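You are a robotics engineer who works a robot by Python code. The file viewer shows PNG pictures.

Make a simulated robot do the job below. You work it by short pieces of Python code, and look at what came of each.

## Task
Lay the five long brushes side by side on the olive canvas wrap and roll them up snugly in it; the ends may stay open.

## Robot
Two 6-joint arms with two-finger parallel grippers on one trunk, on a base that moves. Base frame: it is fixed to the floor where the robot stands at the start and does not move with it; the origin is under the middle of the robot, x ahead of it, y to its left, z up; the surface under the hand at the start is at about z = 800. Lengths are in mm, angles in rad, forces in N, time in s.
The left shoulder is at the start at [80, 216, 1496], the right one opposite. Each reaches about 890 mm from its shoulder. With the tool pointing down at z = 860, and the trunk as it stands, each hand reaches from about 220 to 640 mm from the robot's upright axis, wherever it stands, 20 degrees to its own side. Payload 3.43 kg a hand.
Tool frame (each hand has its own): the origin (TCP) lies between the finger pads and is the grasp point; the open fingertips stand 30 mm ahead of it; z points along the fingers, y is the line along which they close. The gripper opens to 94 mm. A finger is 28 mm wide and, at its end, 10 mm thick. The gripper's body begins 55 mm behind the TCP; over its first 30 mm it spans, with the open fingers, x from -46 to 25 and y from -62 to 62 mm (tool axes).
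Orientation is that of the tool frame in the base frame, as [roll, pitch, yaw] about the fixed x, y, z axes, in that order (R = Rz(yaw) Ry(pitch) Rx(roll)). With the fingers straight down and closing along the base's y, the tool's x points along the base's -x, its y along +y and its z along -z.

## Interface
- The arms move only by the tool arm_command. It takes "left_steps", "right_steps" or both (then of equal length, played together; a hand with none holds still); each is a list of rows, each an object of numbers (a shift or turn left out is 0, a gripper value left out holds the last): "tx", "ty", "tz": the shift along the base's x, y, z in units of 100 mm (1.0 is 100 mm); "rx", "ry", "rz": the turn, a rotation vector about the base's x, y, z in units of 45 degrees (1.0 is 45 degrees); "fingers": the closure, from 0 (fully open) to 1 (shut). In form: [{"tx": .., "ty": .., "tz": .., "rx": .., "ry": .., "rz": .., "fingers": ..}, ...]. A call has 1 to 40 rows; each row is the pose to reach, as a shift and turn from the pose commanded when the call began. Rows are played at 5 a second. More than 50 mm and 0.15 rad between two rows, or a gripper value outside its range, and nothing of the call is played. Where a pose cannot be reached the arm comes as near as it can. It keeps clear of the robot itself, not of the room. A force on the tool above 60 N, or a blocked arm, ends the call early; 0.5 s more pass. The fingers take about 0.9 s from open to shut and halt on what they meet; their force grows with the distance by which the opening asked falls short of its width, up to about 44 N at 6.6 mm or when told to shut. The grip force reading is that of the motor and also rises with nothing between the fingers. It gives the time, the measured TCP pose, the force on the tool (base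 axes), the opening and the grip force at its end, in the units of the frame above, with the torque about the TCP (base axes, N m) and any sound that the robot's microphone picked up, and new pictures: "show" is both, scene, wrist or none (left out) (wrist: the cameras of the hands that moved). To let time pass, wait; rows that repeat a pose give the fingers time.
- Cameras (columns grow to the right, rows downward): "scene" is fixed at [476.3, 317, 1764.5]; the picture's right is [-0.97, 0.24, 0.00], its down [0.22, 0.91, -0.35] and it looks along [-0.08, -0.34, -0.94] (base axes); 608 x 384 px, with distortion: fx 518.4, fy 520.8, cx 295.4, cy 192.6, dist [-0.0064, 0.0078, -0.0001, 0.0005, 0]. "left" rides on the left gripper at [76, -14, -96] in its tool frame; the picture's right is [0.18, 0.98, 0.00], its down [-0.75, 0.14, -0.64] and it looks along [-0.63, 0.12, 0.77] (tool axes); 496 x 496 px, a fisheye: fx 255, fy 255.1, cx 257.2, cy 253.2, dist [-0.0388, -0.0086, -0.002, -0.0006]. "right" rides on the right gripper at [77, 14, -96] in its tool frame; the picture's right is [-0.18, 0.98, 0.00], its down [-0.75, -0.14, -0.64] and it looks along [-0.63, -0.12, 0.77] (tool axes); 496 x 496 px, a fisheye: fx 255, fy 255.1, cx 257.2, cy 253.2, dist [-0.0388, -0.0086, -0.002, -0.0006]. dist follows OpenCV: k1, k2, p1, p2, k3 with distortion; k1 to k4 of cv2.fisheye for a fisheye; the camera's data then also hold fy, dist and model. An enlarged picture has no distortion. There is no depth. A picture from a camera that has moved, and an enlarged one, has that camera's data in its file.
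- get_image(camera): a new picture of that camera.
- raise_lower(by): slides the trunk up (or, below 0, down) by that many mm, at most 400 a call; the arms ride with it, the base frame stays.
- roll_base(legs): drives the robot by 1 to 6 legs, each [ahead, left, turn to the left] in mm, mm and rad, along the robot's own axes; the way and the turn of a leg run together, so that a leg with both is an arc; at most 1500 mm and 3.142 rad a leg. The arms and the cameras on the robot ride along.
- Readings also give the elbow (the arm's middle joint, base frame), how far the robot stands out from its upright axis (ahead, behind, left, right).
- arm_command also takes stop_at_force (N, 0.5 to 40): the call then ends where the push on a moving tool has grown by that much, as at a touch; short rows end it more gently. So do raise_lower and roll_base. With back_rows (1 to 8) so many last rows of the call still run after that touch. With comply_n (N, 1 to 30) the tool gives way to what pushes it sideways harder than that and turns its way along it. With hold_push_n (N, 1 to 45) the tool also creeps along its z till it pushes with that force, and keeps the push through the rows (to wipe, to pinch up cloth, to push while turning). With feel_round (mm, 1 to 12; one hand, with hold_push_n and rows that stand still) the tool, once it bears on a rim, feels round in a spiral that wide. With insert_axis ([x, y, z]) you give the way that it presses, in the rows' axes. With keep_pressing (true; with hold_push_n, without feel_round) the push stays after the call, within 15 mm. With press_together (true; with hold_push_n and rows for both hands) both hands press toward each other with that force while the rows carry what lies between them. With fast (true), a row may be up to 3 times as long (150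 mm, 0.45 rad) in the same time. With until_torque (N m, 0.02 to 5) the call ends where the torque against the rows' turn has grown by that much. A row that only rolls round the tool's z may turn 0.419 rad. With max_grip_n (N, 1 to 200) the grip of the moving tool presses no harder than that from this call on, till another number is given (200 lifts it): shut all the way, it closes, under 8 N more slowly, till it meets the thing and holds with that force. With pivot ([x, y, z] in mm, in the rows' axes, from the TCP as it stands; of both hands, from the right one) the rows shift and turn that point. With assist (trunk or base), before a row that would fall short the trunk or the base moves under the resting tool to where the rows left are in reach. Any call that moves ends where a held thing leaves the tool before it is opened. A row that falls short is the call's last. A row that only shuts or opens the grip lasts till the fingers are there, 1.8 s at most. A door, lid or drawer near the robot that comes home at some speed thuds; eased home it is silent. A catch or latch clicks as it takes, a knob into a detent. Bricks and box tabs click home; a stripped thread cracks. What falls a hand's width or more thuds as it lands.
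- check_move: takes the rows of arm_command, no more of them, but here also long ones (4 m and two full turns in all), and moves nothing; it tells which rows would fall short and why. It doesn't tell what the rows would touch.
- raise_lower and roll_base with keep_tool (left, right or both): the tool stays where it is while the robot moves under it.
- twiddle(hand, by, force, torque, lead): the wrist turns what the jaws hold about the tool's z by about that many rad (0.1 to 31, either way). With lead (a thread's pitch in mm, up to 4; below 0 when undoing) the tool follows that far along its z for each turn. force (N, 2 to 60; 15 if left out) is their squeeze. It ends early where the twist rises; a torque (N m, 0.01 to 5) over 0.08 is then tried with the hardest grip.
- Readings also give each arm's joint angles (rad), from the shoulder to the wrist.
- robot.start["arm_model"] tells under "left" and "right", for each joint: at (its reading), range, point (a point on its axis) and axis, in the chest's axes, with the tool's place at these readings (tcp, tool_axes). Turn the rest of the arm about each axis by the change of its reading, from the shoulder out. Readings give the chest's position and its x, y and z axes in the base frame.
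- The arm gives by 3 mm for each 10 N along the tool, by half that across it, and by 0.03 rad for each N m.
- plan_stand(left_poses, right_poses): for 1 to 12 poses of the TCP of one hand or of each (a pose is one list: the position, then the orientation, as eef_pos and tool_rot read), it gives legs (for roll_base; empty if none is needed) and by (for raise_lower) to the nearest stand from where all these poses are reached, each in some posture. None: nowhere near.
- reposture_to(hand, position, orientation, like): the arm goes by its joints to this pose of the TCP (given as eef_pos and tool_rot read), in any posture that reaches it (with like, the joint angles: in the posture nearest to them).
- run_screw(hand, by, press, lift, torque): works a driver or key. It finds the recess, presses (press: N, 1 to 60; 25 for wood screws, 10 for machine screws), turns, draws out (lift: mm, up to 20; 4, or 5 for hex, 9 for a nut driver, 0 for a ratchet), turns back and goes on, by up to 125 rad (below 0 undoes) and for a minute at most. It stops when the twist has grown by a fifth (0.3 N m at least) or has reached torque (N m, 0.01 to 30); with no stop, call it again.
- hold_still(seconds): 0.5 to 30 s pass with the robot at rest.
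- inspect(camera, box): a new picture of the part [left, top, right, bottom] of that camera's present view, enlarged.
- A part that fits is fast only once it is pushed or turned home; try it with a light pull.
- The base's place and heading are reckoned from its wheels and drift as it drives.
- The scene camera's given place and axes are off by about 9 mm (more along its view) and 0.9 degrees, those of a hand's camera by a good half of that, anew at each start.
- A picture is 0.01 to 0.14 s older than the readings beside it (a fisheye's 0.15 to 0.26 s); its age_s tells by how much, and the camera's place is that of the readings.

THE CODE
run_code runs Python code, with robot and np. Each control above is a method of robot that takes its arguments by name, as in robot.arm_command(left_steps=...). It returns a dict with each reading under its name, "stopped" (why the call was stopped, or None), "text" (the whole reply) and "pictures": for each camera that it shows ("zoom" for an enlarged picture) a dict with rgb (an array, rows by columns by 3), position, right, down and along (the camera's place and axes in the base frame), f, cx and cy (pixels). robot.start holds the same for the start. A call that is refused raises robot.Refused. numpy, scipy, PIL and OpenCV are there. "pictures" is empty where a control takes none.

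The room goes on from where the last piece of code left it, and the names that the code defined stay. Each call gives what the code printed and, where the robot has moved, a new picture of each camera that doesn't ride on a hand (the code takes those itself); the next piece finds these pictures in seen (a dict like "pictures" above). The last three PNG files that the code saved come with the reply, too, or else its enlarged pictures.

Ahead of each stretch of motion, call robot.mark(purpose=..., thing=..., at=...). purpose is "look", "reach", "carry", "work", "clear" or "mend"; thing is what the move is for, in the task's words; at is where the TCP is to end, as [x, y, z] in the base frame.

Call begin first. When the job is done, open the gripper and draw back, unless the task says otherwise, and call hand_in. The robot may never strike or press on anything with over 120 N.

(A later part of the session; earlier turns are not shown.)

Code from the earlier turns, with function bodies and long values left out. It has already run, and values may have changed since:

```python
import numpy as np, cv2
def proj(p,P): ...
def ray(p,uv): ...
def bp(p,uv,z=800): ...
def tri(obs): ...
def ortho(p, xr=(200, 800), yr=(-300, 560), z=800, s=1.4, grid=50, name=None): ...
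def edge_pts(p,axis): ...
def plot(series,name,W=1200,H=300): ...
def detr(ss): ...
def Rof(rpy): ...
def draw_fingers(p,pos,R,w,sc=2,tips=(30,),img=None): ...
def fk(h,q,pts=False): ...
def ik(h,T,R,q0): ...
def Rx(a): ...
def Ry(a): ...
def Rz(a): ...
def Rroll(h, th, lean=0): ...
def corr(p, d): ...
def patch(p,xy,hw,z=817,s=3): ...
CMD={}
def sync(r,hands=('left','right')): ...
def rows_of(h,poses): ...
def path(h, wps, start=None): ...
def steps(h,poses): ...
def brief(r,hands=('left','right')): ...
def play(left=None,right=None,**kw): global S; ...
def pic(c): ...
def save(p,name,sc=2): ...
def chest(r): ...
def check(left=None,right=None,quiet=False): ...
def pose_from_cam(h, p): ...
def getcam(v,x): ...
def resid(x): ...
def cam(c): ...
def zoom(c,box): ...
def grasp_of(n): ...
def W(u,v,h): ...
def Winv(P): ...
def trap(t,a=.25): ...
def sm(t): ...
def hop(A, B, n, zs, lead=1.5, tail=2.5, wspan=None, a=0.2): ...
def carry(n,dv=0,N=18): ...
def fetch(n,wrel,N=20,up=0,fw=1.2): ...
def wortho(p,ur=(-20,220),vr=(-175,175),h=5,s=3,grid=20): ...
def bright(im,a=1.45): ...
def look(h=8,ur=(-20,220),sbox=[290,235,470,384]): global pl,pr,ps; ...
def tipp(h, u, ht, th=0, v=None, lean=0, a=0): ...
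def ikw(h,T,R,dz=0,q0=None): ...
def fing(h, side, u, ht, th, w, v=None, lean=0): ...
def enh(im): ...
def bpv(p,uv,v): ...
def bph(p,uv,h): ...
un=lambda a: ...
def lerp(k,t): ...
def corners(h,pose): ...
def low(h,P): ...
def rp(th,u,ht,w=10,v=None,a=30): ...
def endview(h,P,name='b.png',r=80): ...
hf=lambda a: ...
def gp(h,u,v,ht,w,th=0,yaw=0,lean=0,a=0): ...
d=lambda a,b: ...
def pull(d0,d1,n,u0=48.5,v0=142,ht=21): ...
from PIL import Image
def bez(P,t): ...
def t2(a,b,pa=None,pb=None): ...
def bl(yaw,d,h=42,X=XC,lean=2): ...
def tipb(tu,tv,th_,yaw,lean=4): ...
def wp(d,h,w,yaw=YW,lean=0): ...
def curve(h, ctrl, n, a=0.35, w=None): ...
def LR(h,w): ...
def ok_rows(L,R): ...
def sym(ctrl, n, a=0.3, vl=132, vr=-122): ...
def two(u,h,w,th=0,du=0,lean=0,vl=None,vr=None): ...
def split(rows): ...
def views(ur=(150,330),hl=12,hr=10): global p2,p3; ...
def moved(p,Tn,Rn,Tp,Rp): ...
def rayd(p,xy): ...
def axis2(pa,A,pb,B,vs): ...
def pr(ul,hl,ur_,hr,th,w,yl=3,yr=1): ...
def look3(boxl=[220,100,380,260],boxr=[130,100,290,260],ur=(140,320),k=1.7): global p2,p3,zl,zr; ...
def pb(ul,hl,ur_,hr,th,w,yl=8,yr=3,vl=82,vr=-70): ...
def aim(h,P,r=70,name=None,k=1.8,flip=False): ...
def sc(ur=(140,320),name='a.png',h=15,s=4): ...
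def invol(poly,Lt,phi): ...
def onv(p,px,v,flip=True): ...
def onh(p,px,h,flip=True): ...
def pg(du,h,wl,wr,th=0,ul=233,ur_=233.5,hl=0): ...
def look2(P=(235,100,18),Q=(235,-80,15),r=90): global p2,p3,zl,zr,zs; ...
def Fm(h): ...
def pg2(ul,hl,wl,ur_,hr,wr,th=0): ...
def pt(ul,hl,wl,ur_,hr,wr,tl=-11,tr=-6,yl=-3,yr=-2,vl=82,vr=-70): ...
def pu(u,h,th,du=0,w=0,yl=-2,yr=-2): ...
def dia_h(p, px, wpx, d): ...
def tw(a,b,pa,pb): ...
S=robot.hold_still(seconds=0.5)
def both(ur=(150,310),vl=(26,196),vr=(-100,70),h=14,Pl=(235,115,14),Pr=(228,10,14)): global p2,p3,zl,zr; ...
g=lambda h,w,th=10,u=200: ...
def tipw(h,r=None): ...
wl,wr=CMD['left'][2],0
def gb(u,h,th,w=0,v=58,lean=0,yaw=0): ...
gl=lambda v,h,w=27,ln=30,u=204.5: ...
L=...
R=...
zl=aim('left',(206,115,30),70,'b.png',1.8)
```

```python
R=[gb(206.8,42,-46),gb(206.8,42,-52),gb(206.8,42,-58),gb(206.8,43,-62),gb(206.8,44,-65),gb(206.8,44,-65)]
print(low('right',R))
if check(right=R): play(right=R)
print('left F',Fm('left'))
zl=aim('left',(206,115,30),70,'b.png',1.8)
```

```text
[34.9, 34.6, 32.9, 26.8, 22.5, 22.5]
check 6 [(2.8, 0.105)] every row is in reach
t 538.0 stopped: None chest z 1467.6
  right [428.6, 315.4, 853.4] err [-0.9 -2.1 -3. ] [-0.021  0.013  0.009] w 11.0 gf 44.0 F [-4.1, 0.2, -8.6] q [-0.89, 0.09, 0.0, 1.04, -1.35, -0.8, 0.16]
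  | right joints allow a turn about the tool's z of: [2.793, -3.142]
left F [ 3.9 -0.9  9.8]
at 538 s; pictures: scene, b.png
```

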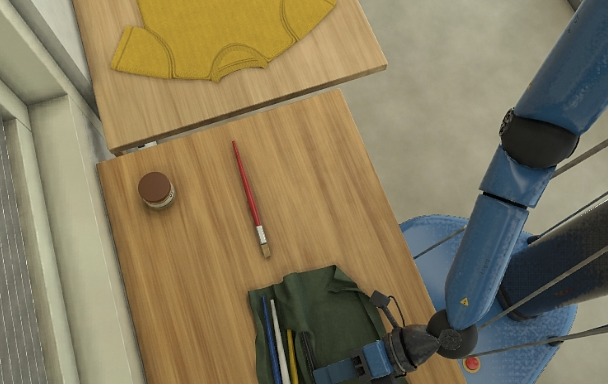

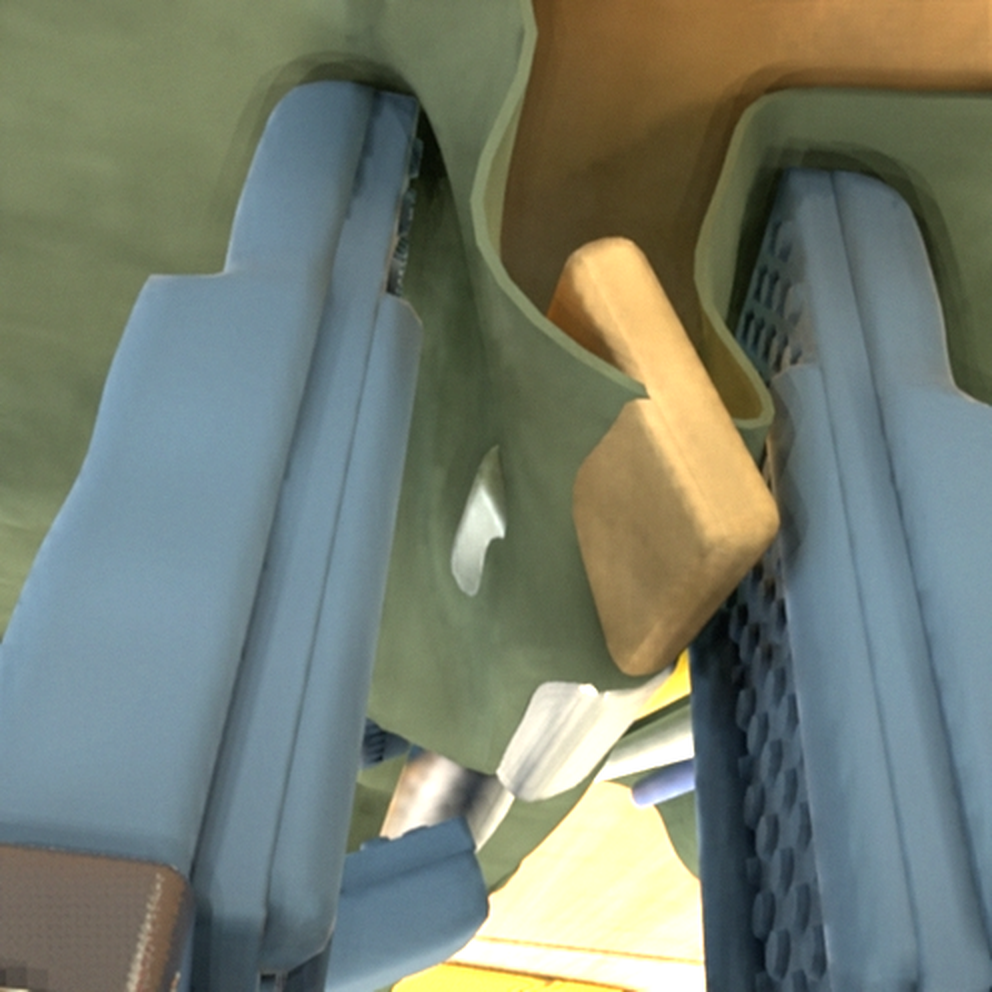

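```python
for hs in ([46,48,48],[51,53,53],[56,58,58]):
    R=[gb(203.5,h,-66) for h in hs]
    if check(right=R,quiet=True): play(right=R)
    print('left F',Fm('left'))
    if abs(Fm('right')[2])>15 or abs(Fm('right')[2])<2.5: break
zl=aim('left',(206,115,35),75,'b.png',1.8)
```

```text
t 542.8 stopped: None chest z 1467.6
  right [424.5, 314.6, 857.0] err [-1.5 -2.6 -3. ] [-0.015  0.015  0.011] w 10.9 gf 44.2 F [-2.8, 0.9, -10.7] q [-0.9, 0.09, 0.0, 1.06, -1.36, -0.81, 0.18]
  | right joints allow a turn about the tool's z of: [2.793, -3.142]
left F [ 2.9 -0.5 11.8]
t 544.0 stopped: stopped in row 3 (right hand): the held thing left the tool; the commanded pose is now the measured one chest z 1467.4
  right [426.0, 318.0, 882.7] err [ 0.   0.8 17.7] [ 0.005  0.003 -0.003] w 0.7 gf 0.1 F [-0.4, 0.1, -0.9] q [-0.9, 0.05, 0.0, 1.18, -1.31, -0.84, 0.09]
  | right joints allow a turn about the tool's z of: [2.793, -2.967]
  | stopped in row 3 (right hand): the held thing left the tool; the commanded pose is now the measured one
left F [ 0.4 -0.3  0.4]
at 544 s; pictures: scene, b.png
```

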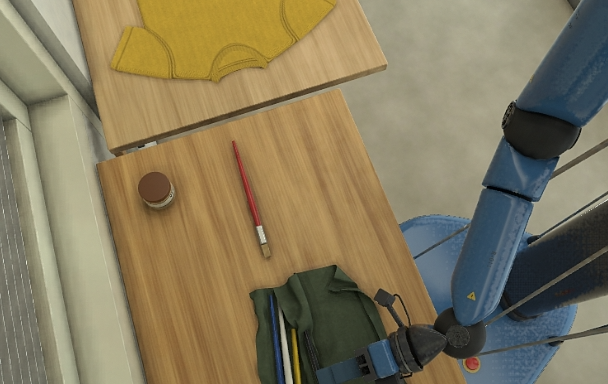

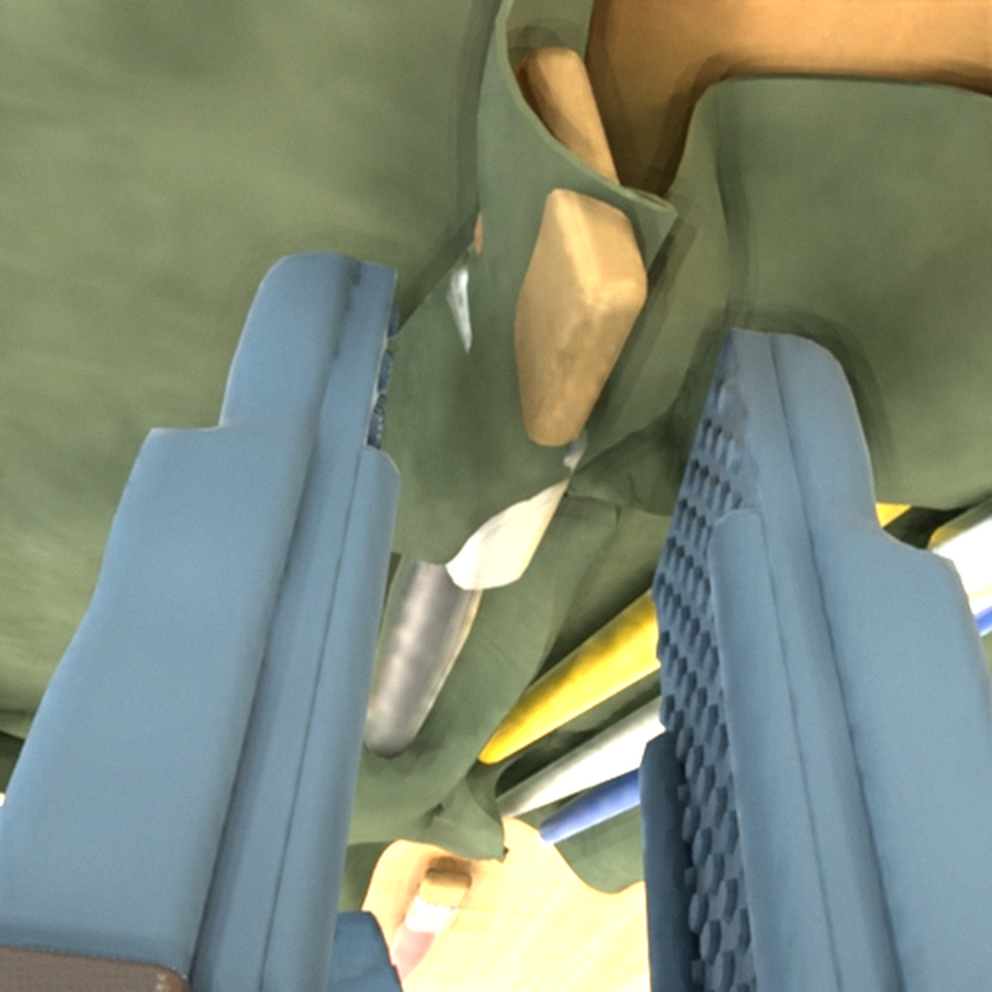

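```python
sync(S); CMD['left'][2]=27; CMD['right'][2]=0
print(tipw('left'),tipw('right'))
tl=tipw('left'); tr=tipw('right')
robot.mark(purpose='mend',thing='blue long brush',at=[float(x) for x in gp('right',268,20,6,20)[0]])
L=curve('left',[(tl[0],tl[1],tl[2],0,30,0,27),(207,125,75,0,26,0,27),(245,160,80,0,12,0,50),(258,172,62,0,8,0,60)],9); L+=[L[-1]]*4
R=curve('right',[(tr[0],tr[1],tr[2],0,0,-66,0),(215,40,85,-2,0,-44,22),(255,15,70,-6,0,-18,22),(262,10,42,-6,0,0,22)],12); R+=[R[-1]]
if check(left=L,right=R): play(left=L,right=R)
both(ur=(170,330),vr=(-130,40),Pl=(245,115,14),Pr=(255,-25,10))
```

```text
[209.3 110.3  23.2] [206.3  58.7  69.4]
check 13 [(15.2, 0.069), (12.9, 0.134)] every row is in reach
t 547.8 stopped: None chest z 1467.6
  left [496.7, 441.6, 892.8] err [0.6 0.6 0.1] [-0.006  0.002  0.002] w 65.4 gf 0.0 F [-1.4, -0.9, -0.5] q [-0.03, 0.36, 0.0, 1.18, 0.14, -1.54, -1.54]
  right [513.6, 274.7, 872.7] err [ 1.1 -0.9 -0.3] [0.003 0.003 0.004] w 21.5 gf 0.1 F [-0.3, -0.5, 0.6] q [-0.43, 0.58, 0.0, 0.77, 0.0, -1.35, -1.04]
  | left joints allow a turn about the tool's z of: [1.396, -4.538]
  | right joints allow a turn about the tool's z of: [4.014, -1.92]
at 548 s; pictures: scene, a.png, b.png, c.png
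```

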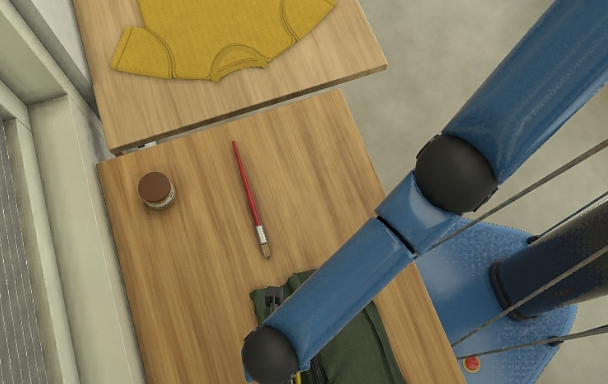

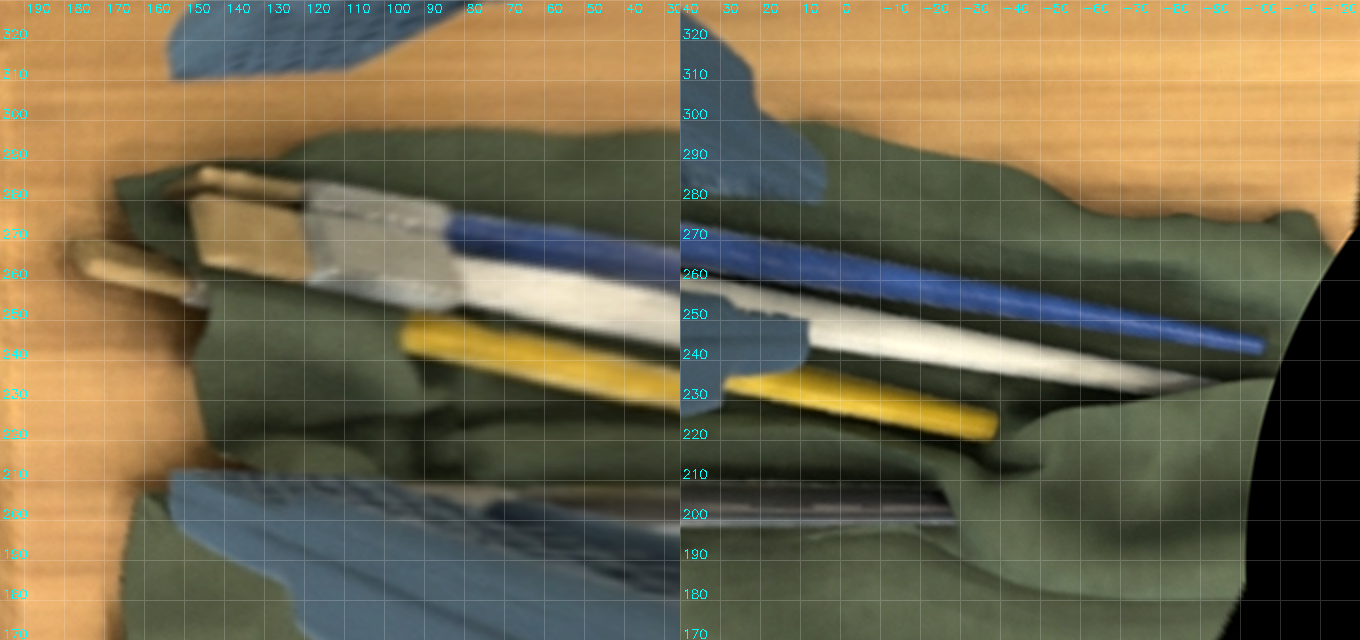

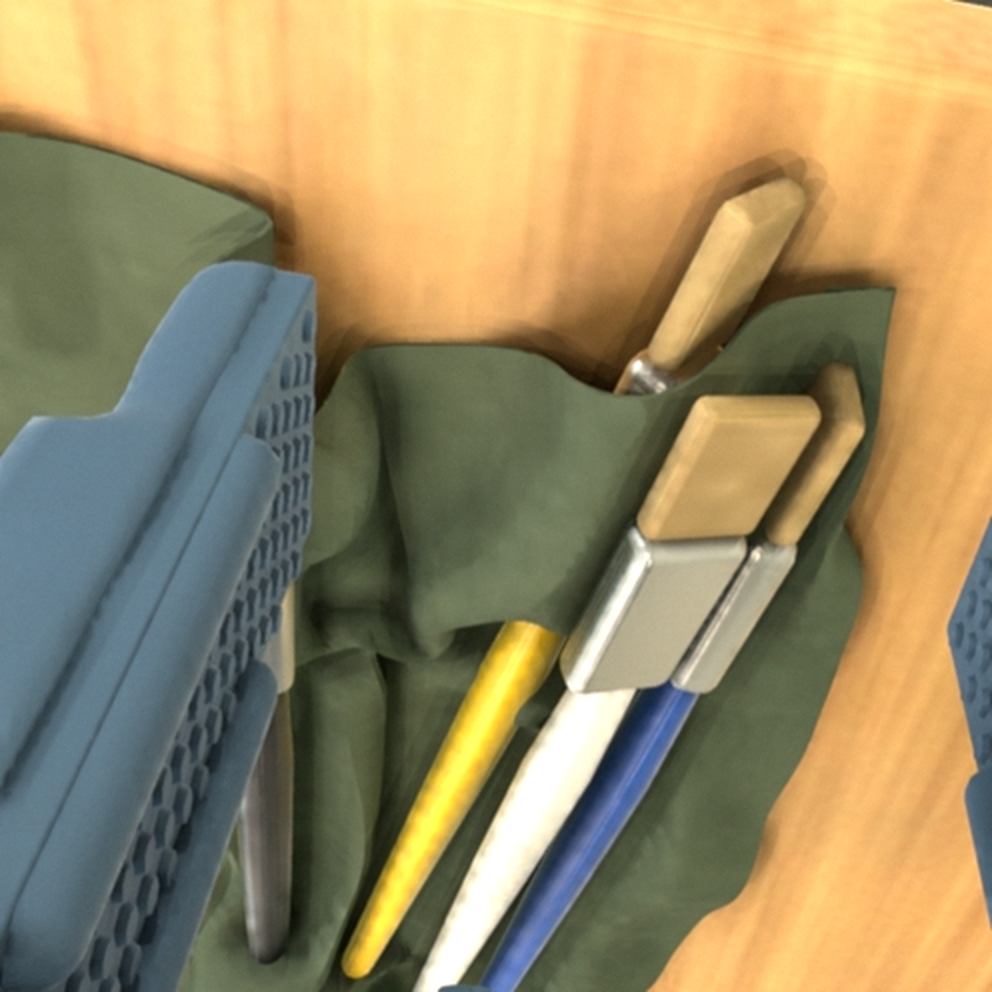

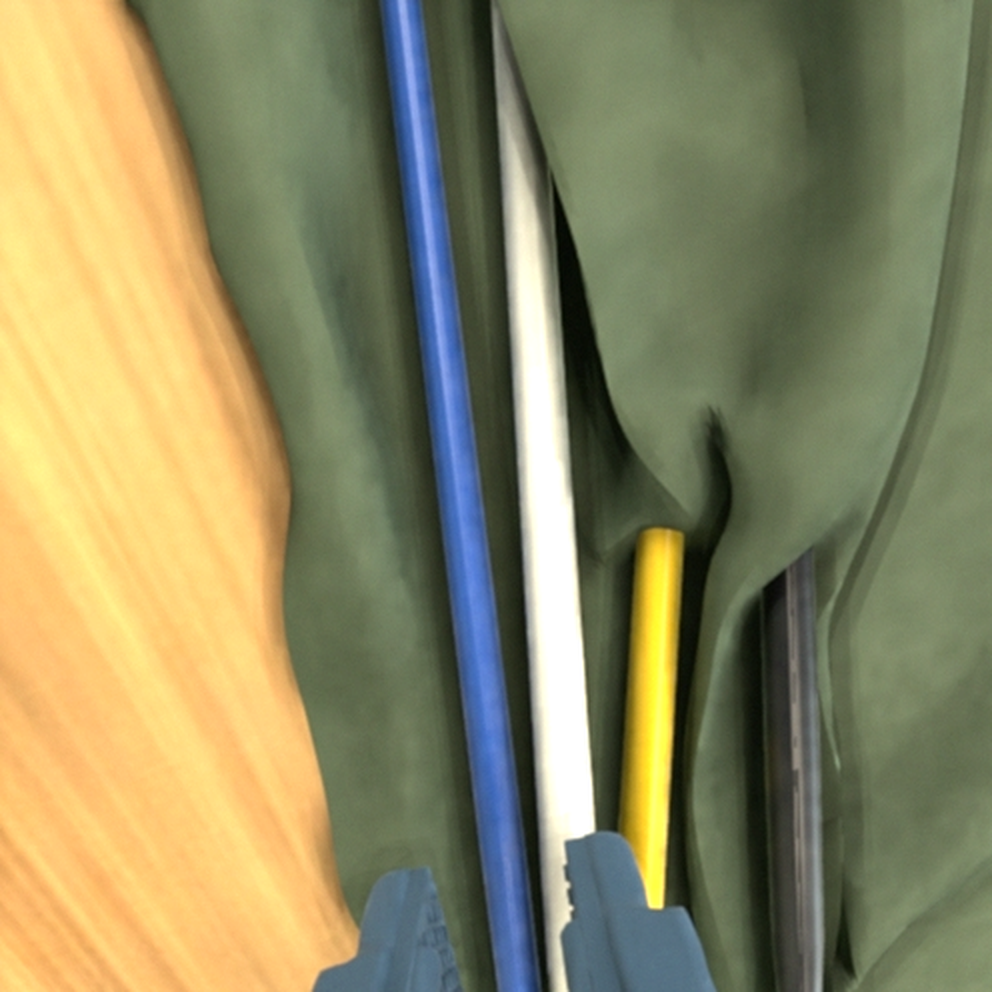

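```python
zs=zoom('scene',[180,170,394,384])
Image.fromarray(wortho(zs,ur=(0,380),vr=(-300,200),h=8,s=2,grid=20)).save('a.png')
p2=cam('left'); p3=cam('right')
Image.fromarray(bright(p2['rgb'],1.4)).resize((992,992),Image.LANCZOS).save('b.png')
Image.fromarray(bright(p3['rgb'],1.6)).resize((992,992),Image.LANCZOS).save('c.png')
print(tipw('left'),tipw('right'),S['left_grip_width'],S['right_grip_width'])
```

```text
[258.6 172.4  62.1] [262.9   9.1  41.7] 65.4 21.5
at 548 s; pictures: a.png, b.png, c.png
```

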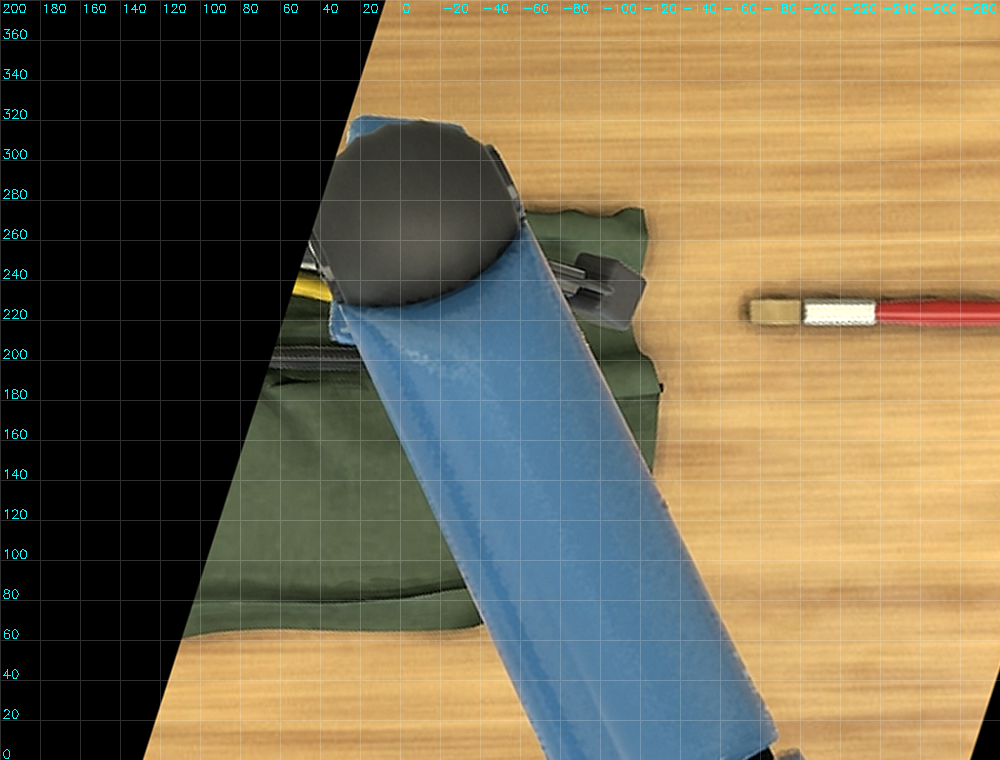

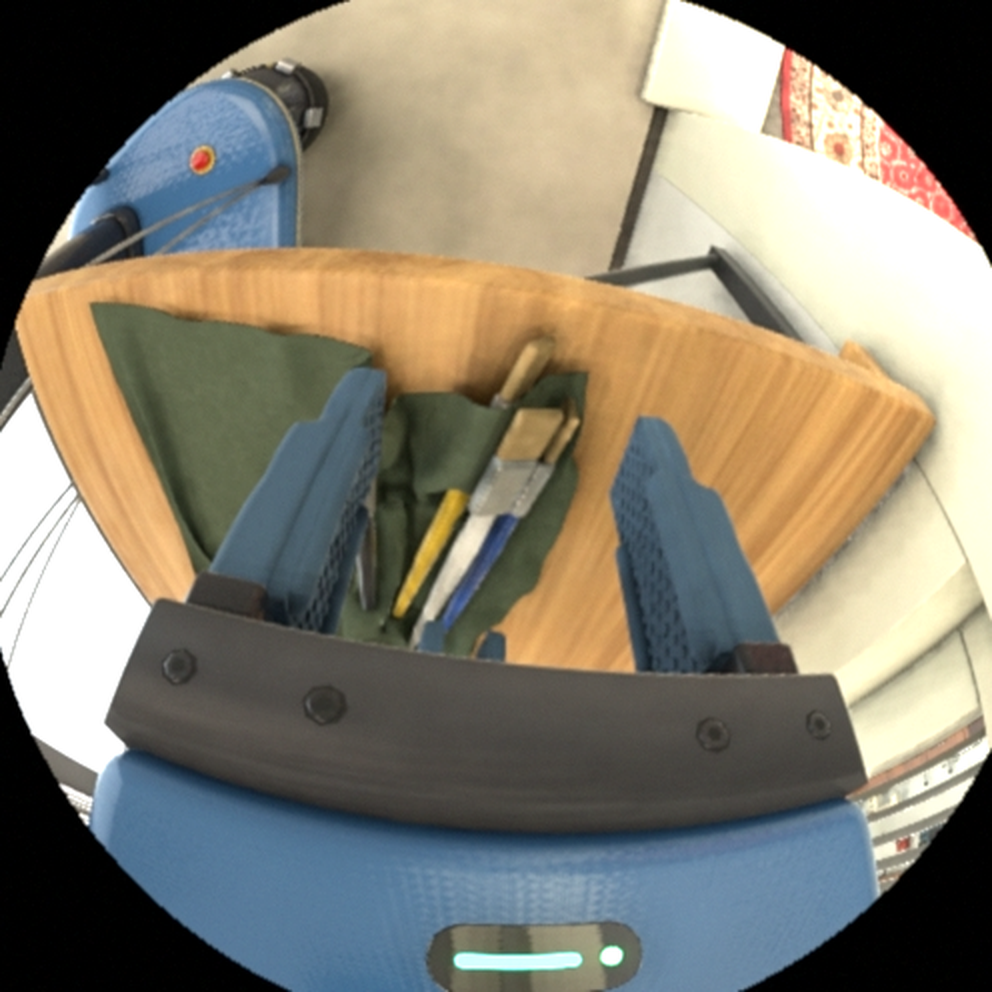

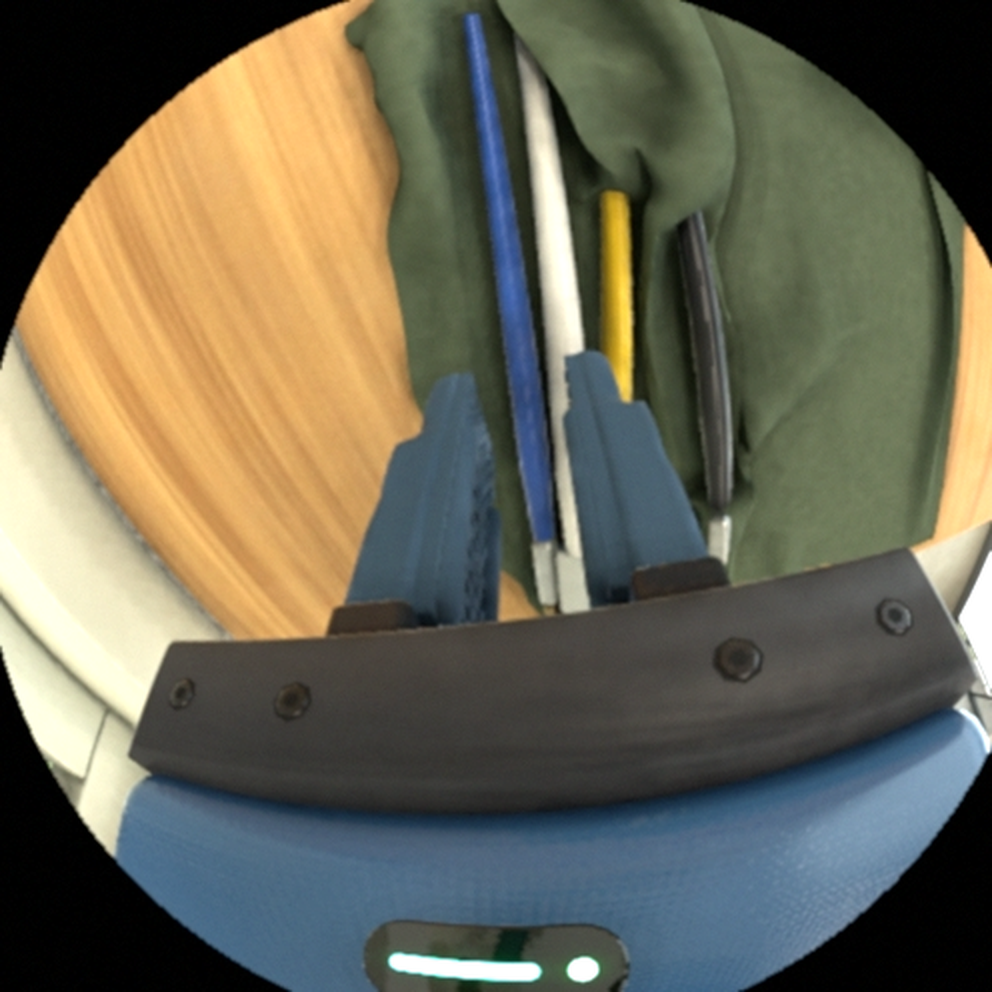

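```python
both(ur=(150,320),vl=(26,196),vr=(-130,100),h=10,Pl=(245,115,14),Pr=(245,-20,12))
```

```text
at 548 s; pictures: a.png, b.png, c.png
```

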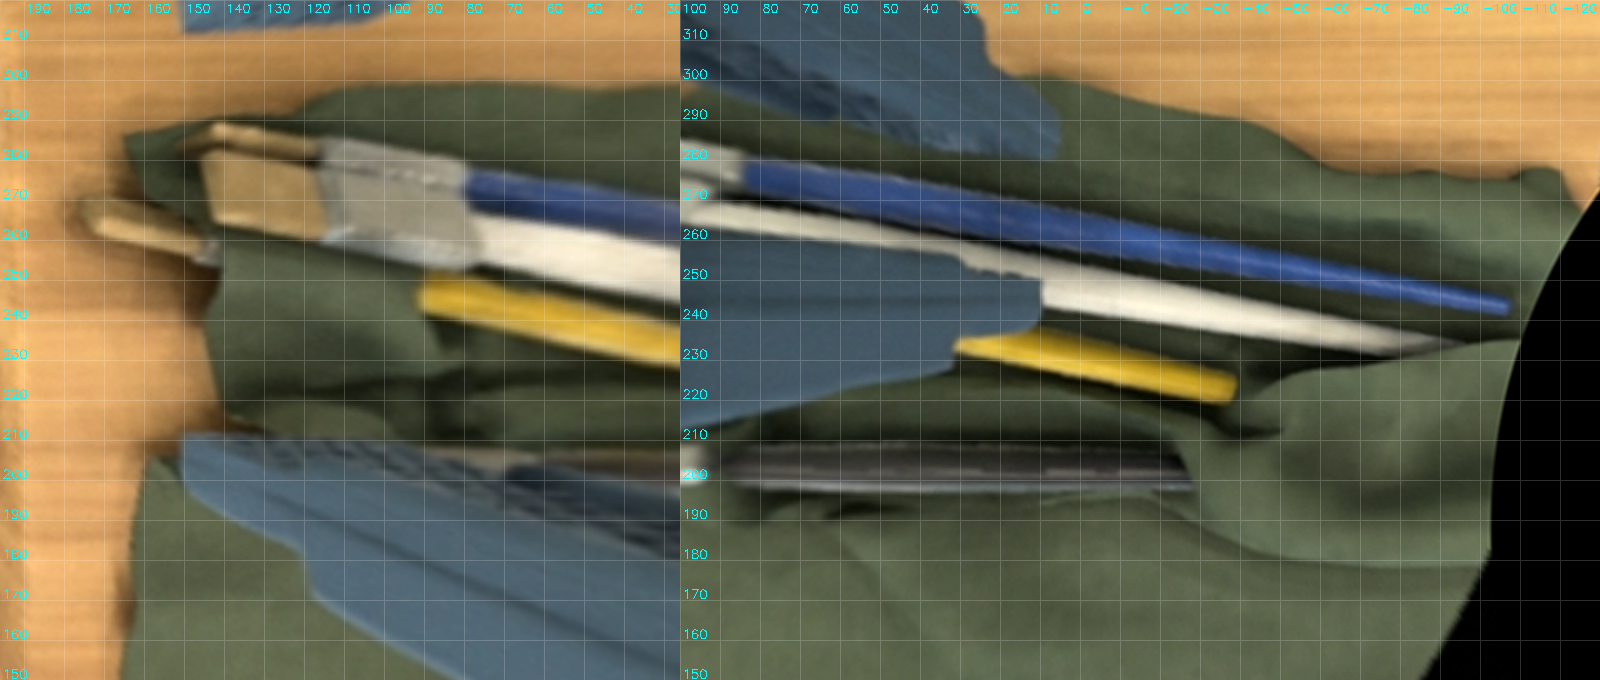

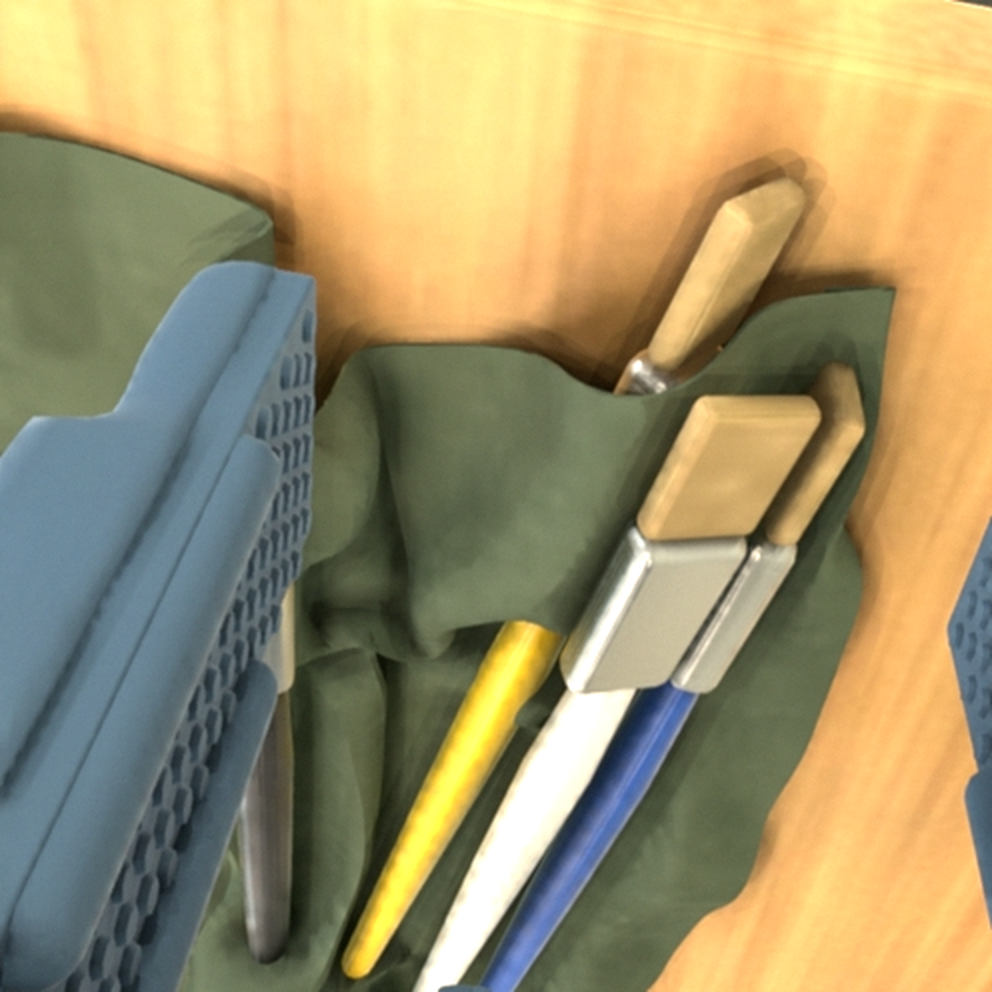

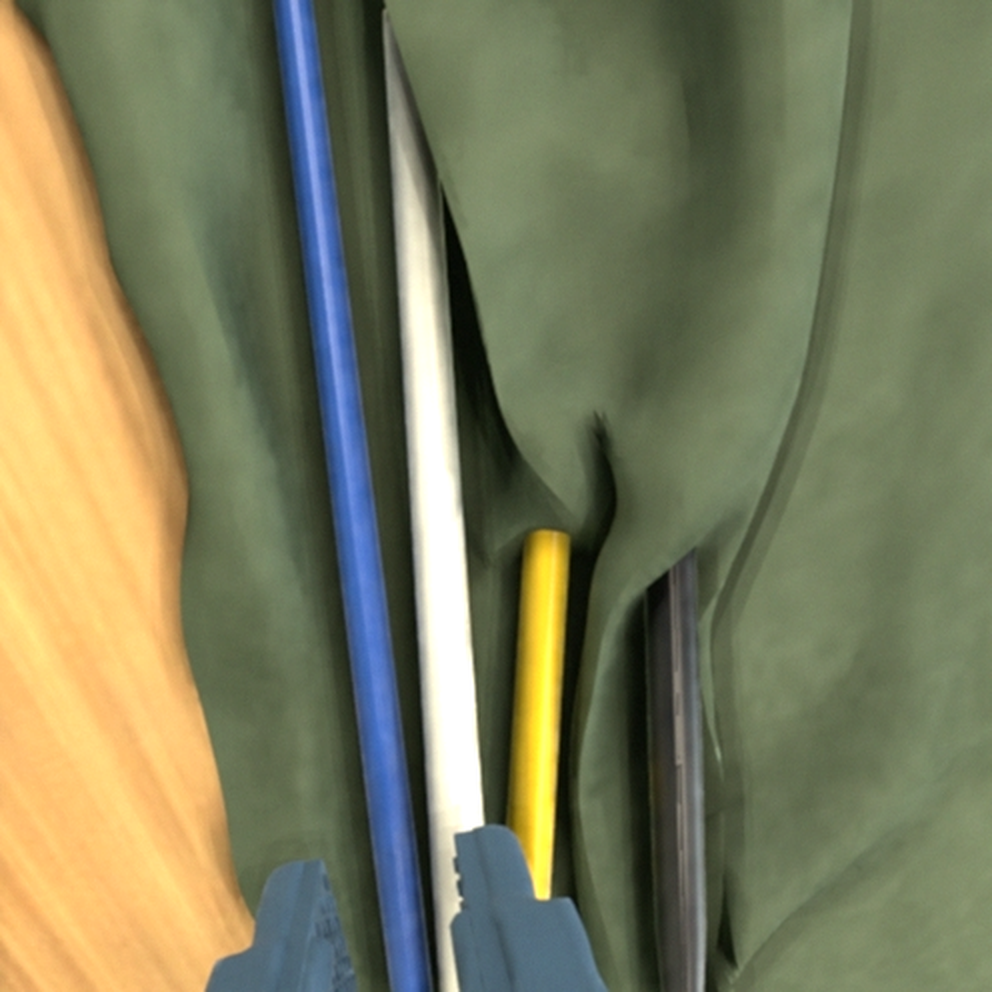

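```python
robot.mark(purpose='mend',thing='blue long brush',at=gp('right',253,-70,4,14,yaw=-10)[0].round(0).tolist())
P=curve('right',[(262,10,42,-6,0,0,22),(256,-50,40,-9,0,0,16),(253,-70,32,-10,0,0,14),(253,-70,17,-10,0,0,14)],6)
if check(right=P): play(right=P)
p3=cam('right'); zr=aim('right',(246,-70,8),60,'c.png',1.8)
Image.fromarray(wortho(p3,ur=(210,290),vr=(-130,-10),h=8,s=8,grid=10)).save('a.png'); print(tipw('right'))
```

```text
check 6 [(24.5, 0.021)] every row is in reach
t 549.8 stopped: None chest z 1467.6
  right [509.9, 194.3, 848.0] err [ 0.4 -0.9  0. ] [ 0.004 -0.004  0.005] w 14.1 gf 0.1 F [-0.2, 0.8, -1.1] q [-0.28, 0.45, 0.0, 0.91, 0.0, -1.35, -1.12]
  | right joints allow a turn about the tool's z of: [4.014, -1.745]
[253.4 -70.8  17. ]
at 550 s; pictures: scene, c.png, a.png
```

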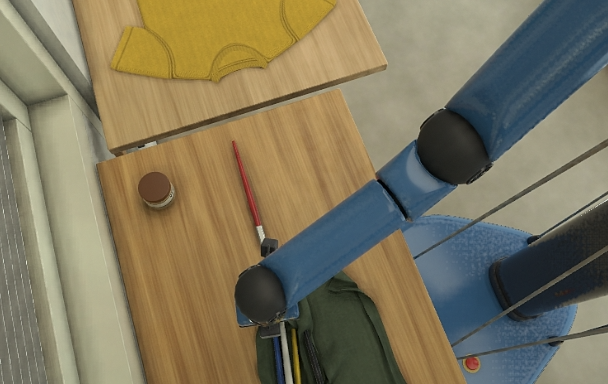

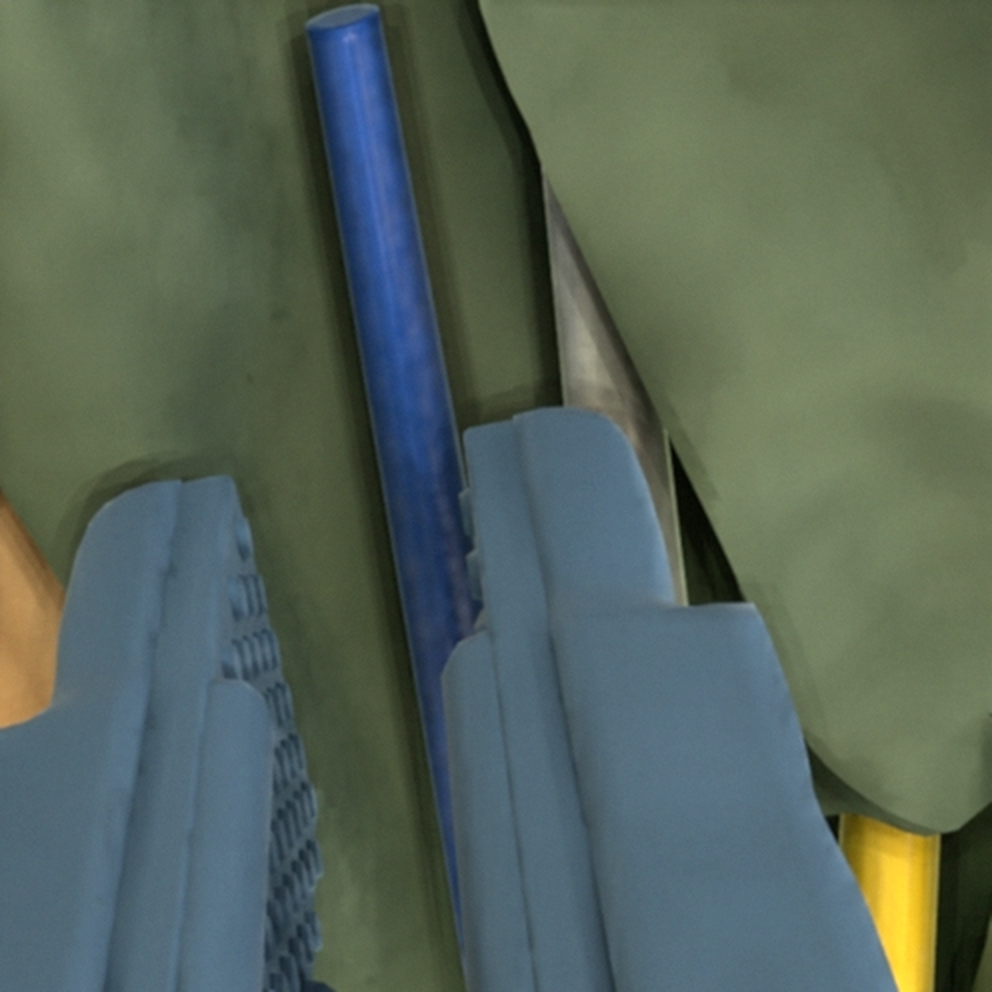

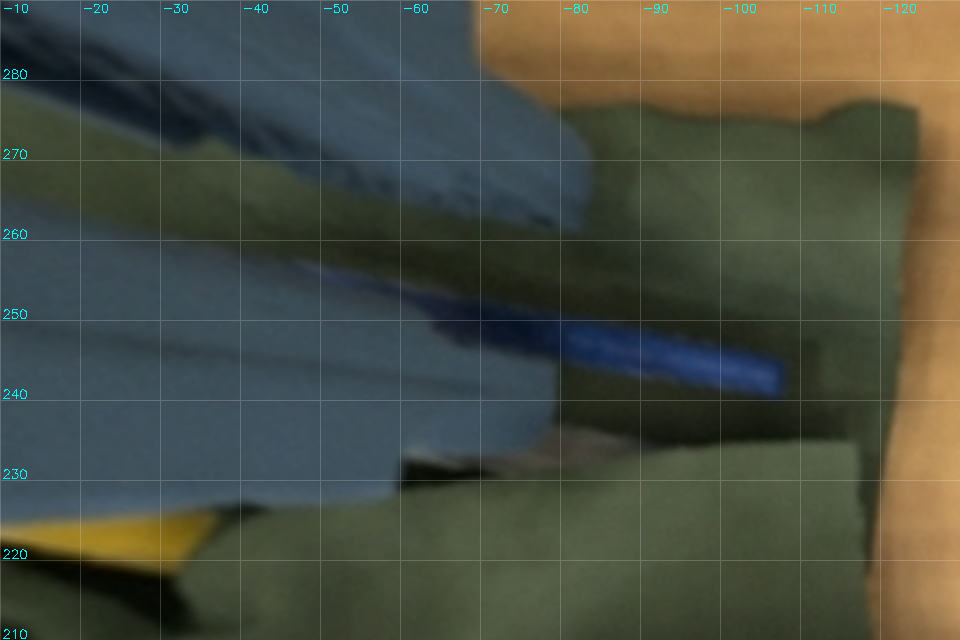

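```python
P=[gp('right',252,-70,h,14,yaw=-10) for h in (13,10,7.5,5.5,4)]
r=play(right=P,stop_at_force=3)
print(tipw('right'),tipw('left'))
zr=aim('right',(246,-70,8),60,'c.png',1.8)
```

```text
t 551.0 stopped: stopped in row 4 (right hand): the force on the tool changed by as much as was asked; the commanded pose now lies on the row's line, as far along as the tool got chest z 1467.5
  right [509.7, 194.2, 861.0] err [ 1.2 -0.9 26. ] [ 0.004 -0.004  0.005] w 14.1 gf 0.0 F [0.9, -0.3, 0.3] q [-0.28, 0.44, 0.0, 0.97, 0.0, -1.4, -1.12]
  | right joints allow a turn about the tool's z of: [4.014, -1.745]
  | stopped in row 4 (right hand): the force on the tool changed by as much as was asked; the commanded pose now lies on the row's line, as far along as the tool got
[253.2 -70.9  30. ] [257.8 173.1  81.8]
at 551 s; pictures: scene, c.png
```

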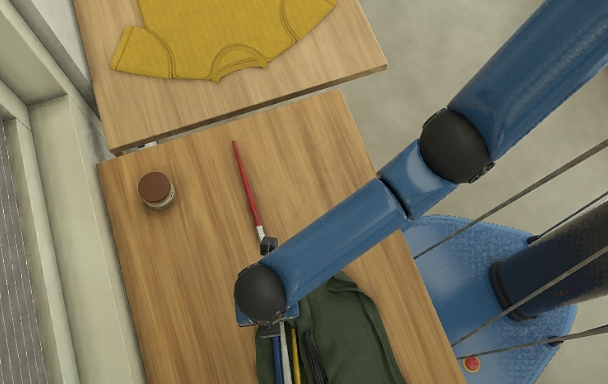

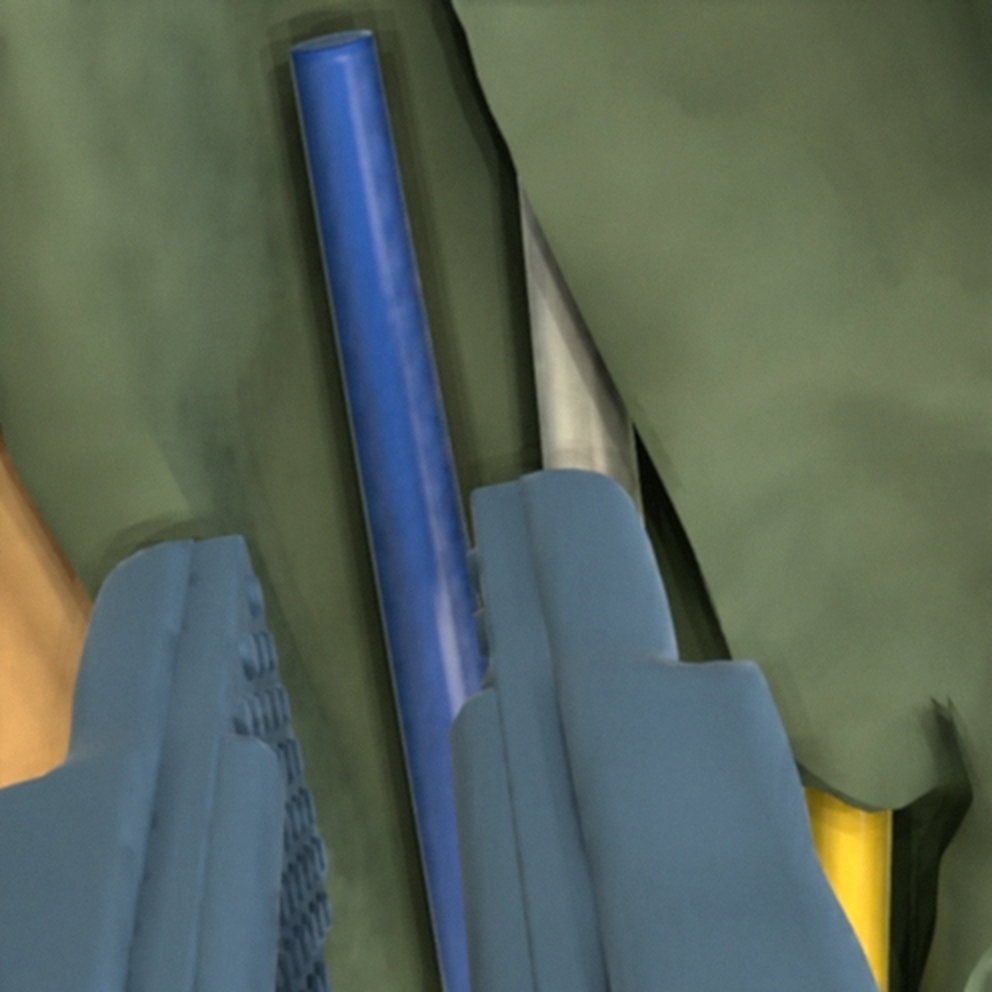

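```python
sync(S)
robot.mark(purpose='mend',thing='blue long brush',at=gp('right',246.6,-104,4,14,yaw=-10)[0].round(0).tolist())
P=curve('right',[(253,-71,30,-10,0,0,14),(248,-98,26,-10,0,0,14),(246.6,-104,20,-10,0,0,14),(246.6,-104,13,-10,0,0,14)],4)
if check(right=P,quiet=True): play(right=P)
print(tipw('right'))
p3=cam('right'); zr=aim('right',(241,-98,8),50,'c.png',1.8)
Image.fromarray(wortho(p3,ur=(210,280),vr=(-140,-40),h=7,s=10,grid=10)).save('a.png')
```

```text
t 552.4 stopped: None chest z 1467.6
  right [504.3, 161.2, 843.5] err [-1.4  0.4 -0.5] [-0.001  0.007 -0.004] w 14.1 gf 0.1 F [-0.1, -0.4, 0.4] q [-0.22, 0.4, 0.0, 0.96, 0.0, -1.37, -1.17]
  | right joints allow a turn about the tool's z of: [4.189, -1.745]
[ 245.  -103.5   12.5]
at 552 s; pictures: scene, c.png, a.png
```

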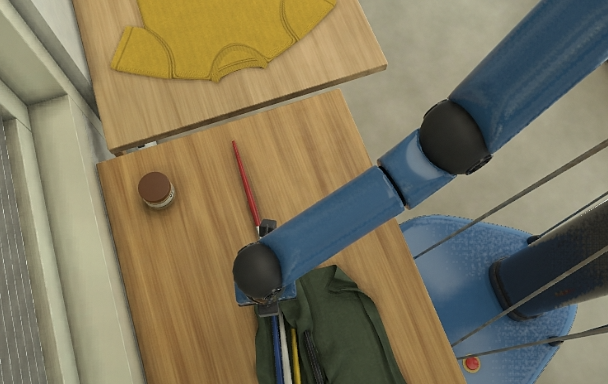

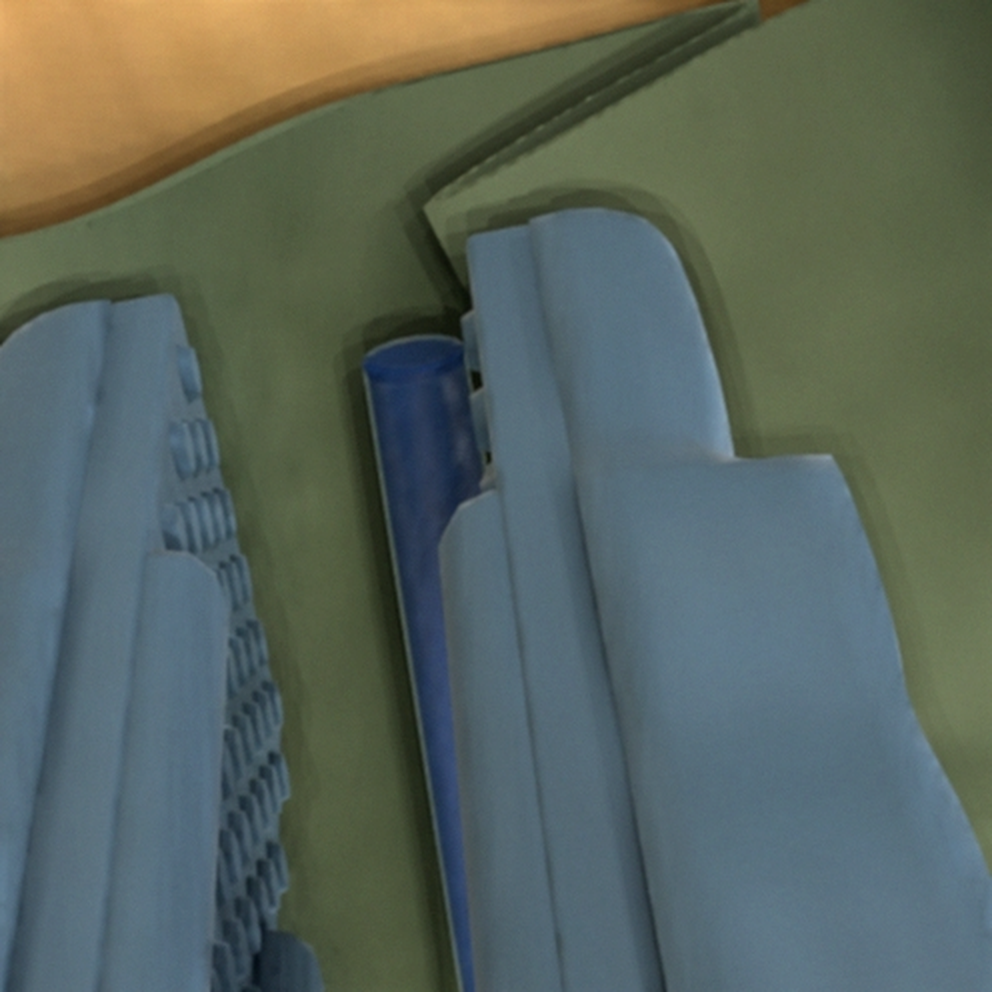

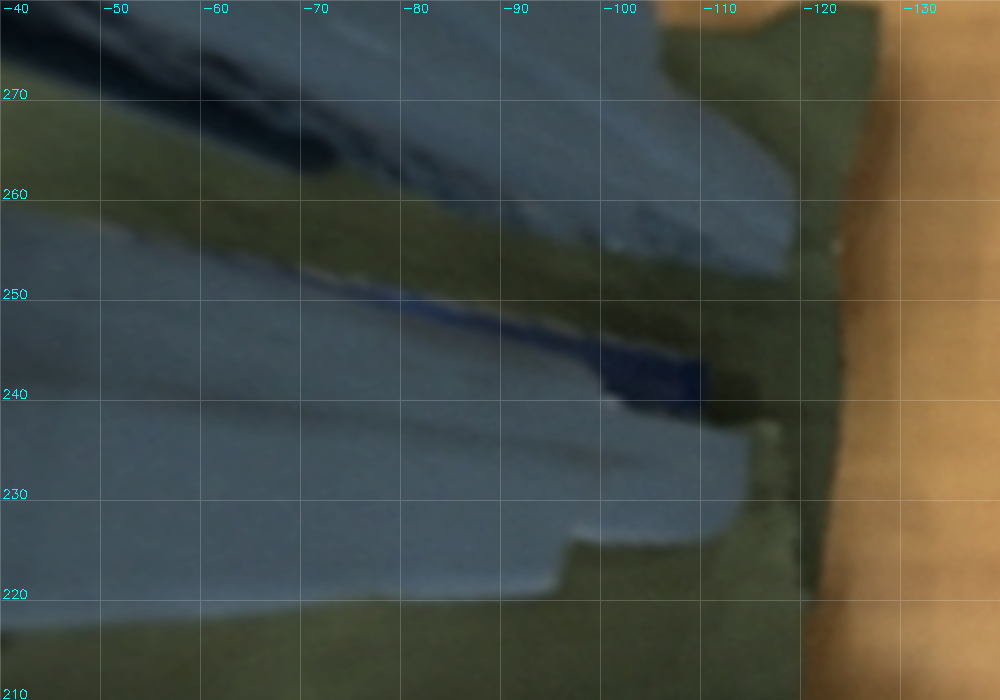

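```python
P=[gp('right',247.4,-104,h,14,yaw=-10) for h in (11,9,7.5,6,5)]
r=play(right=P,stop_at_force=3)
print(tipw('right'),tipw('left'))
zr=aim('right',(241,-98,8),50,'c.png',1.8)
```

```text
t 553.6 stopped: stopped in row 4 (right hand): the force on the tool changed by as much as was asked; the commanded pose now lies on the row's line, as far along as the tool got chest z 1467.5
  right [506.1, 161.3, 858.4] err [-0.4  0.5 22.4] [-0.003  0.007 -0.004] w 14.1 gf 0.0 F [-0.8, -0.1, 0.5] q [-0.22, 0.39, 0.0, 1.03, 0.0, -1.43, -1.17]
  | right joints allow a turn about the tool's z of: [4.189, -1.745]
  | stopped in row 4 (right hand): the force on the tool changed by as much as was asked; the commanded pose now lies on the row's line, as far along as the tool got
[ 246.8 -103.6   27.4] [258.2 171.5  99.4]
at 554 s; pictures: scene, c.png
```

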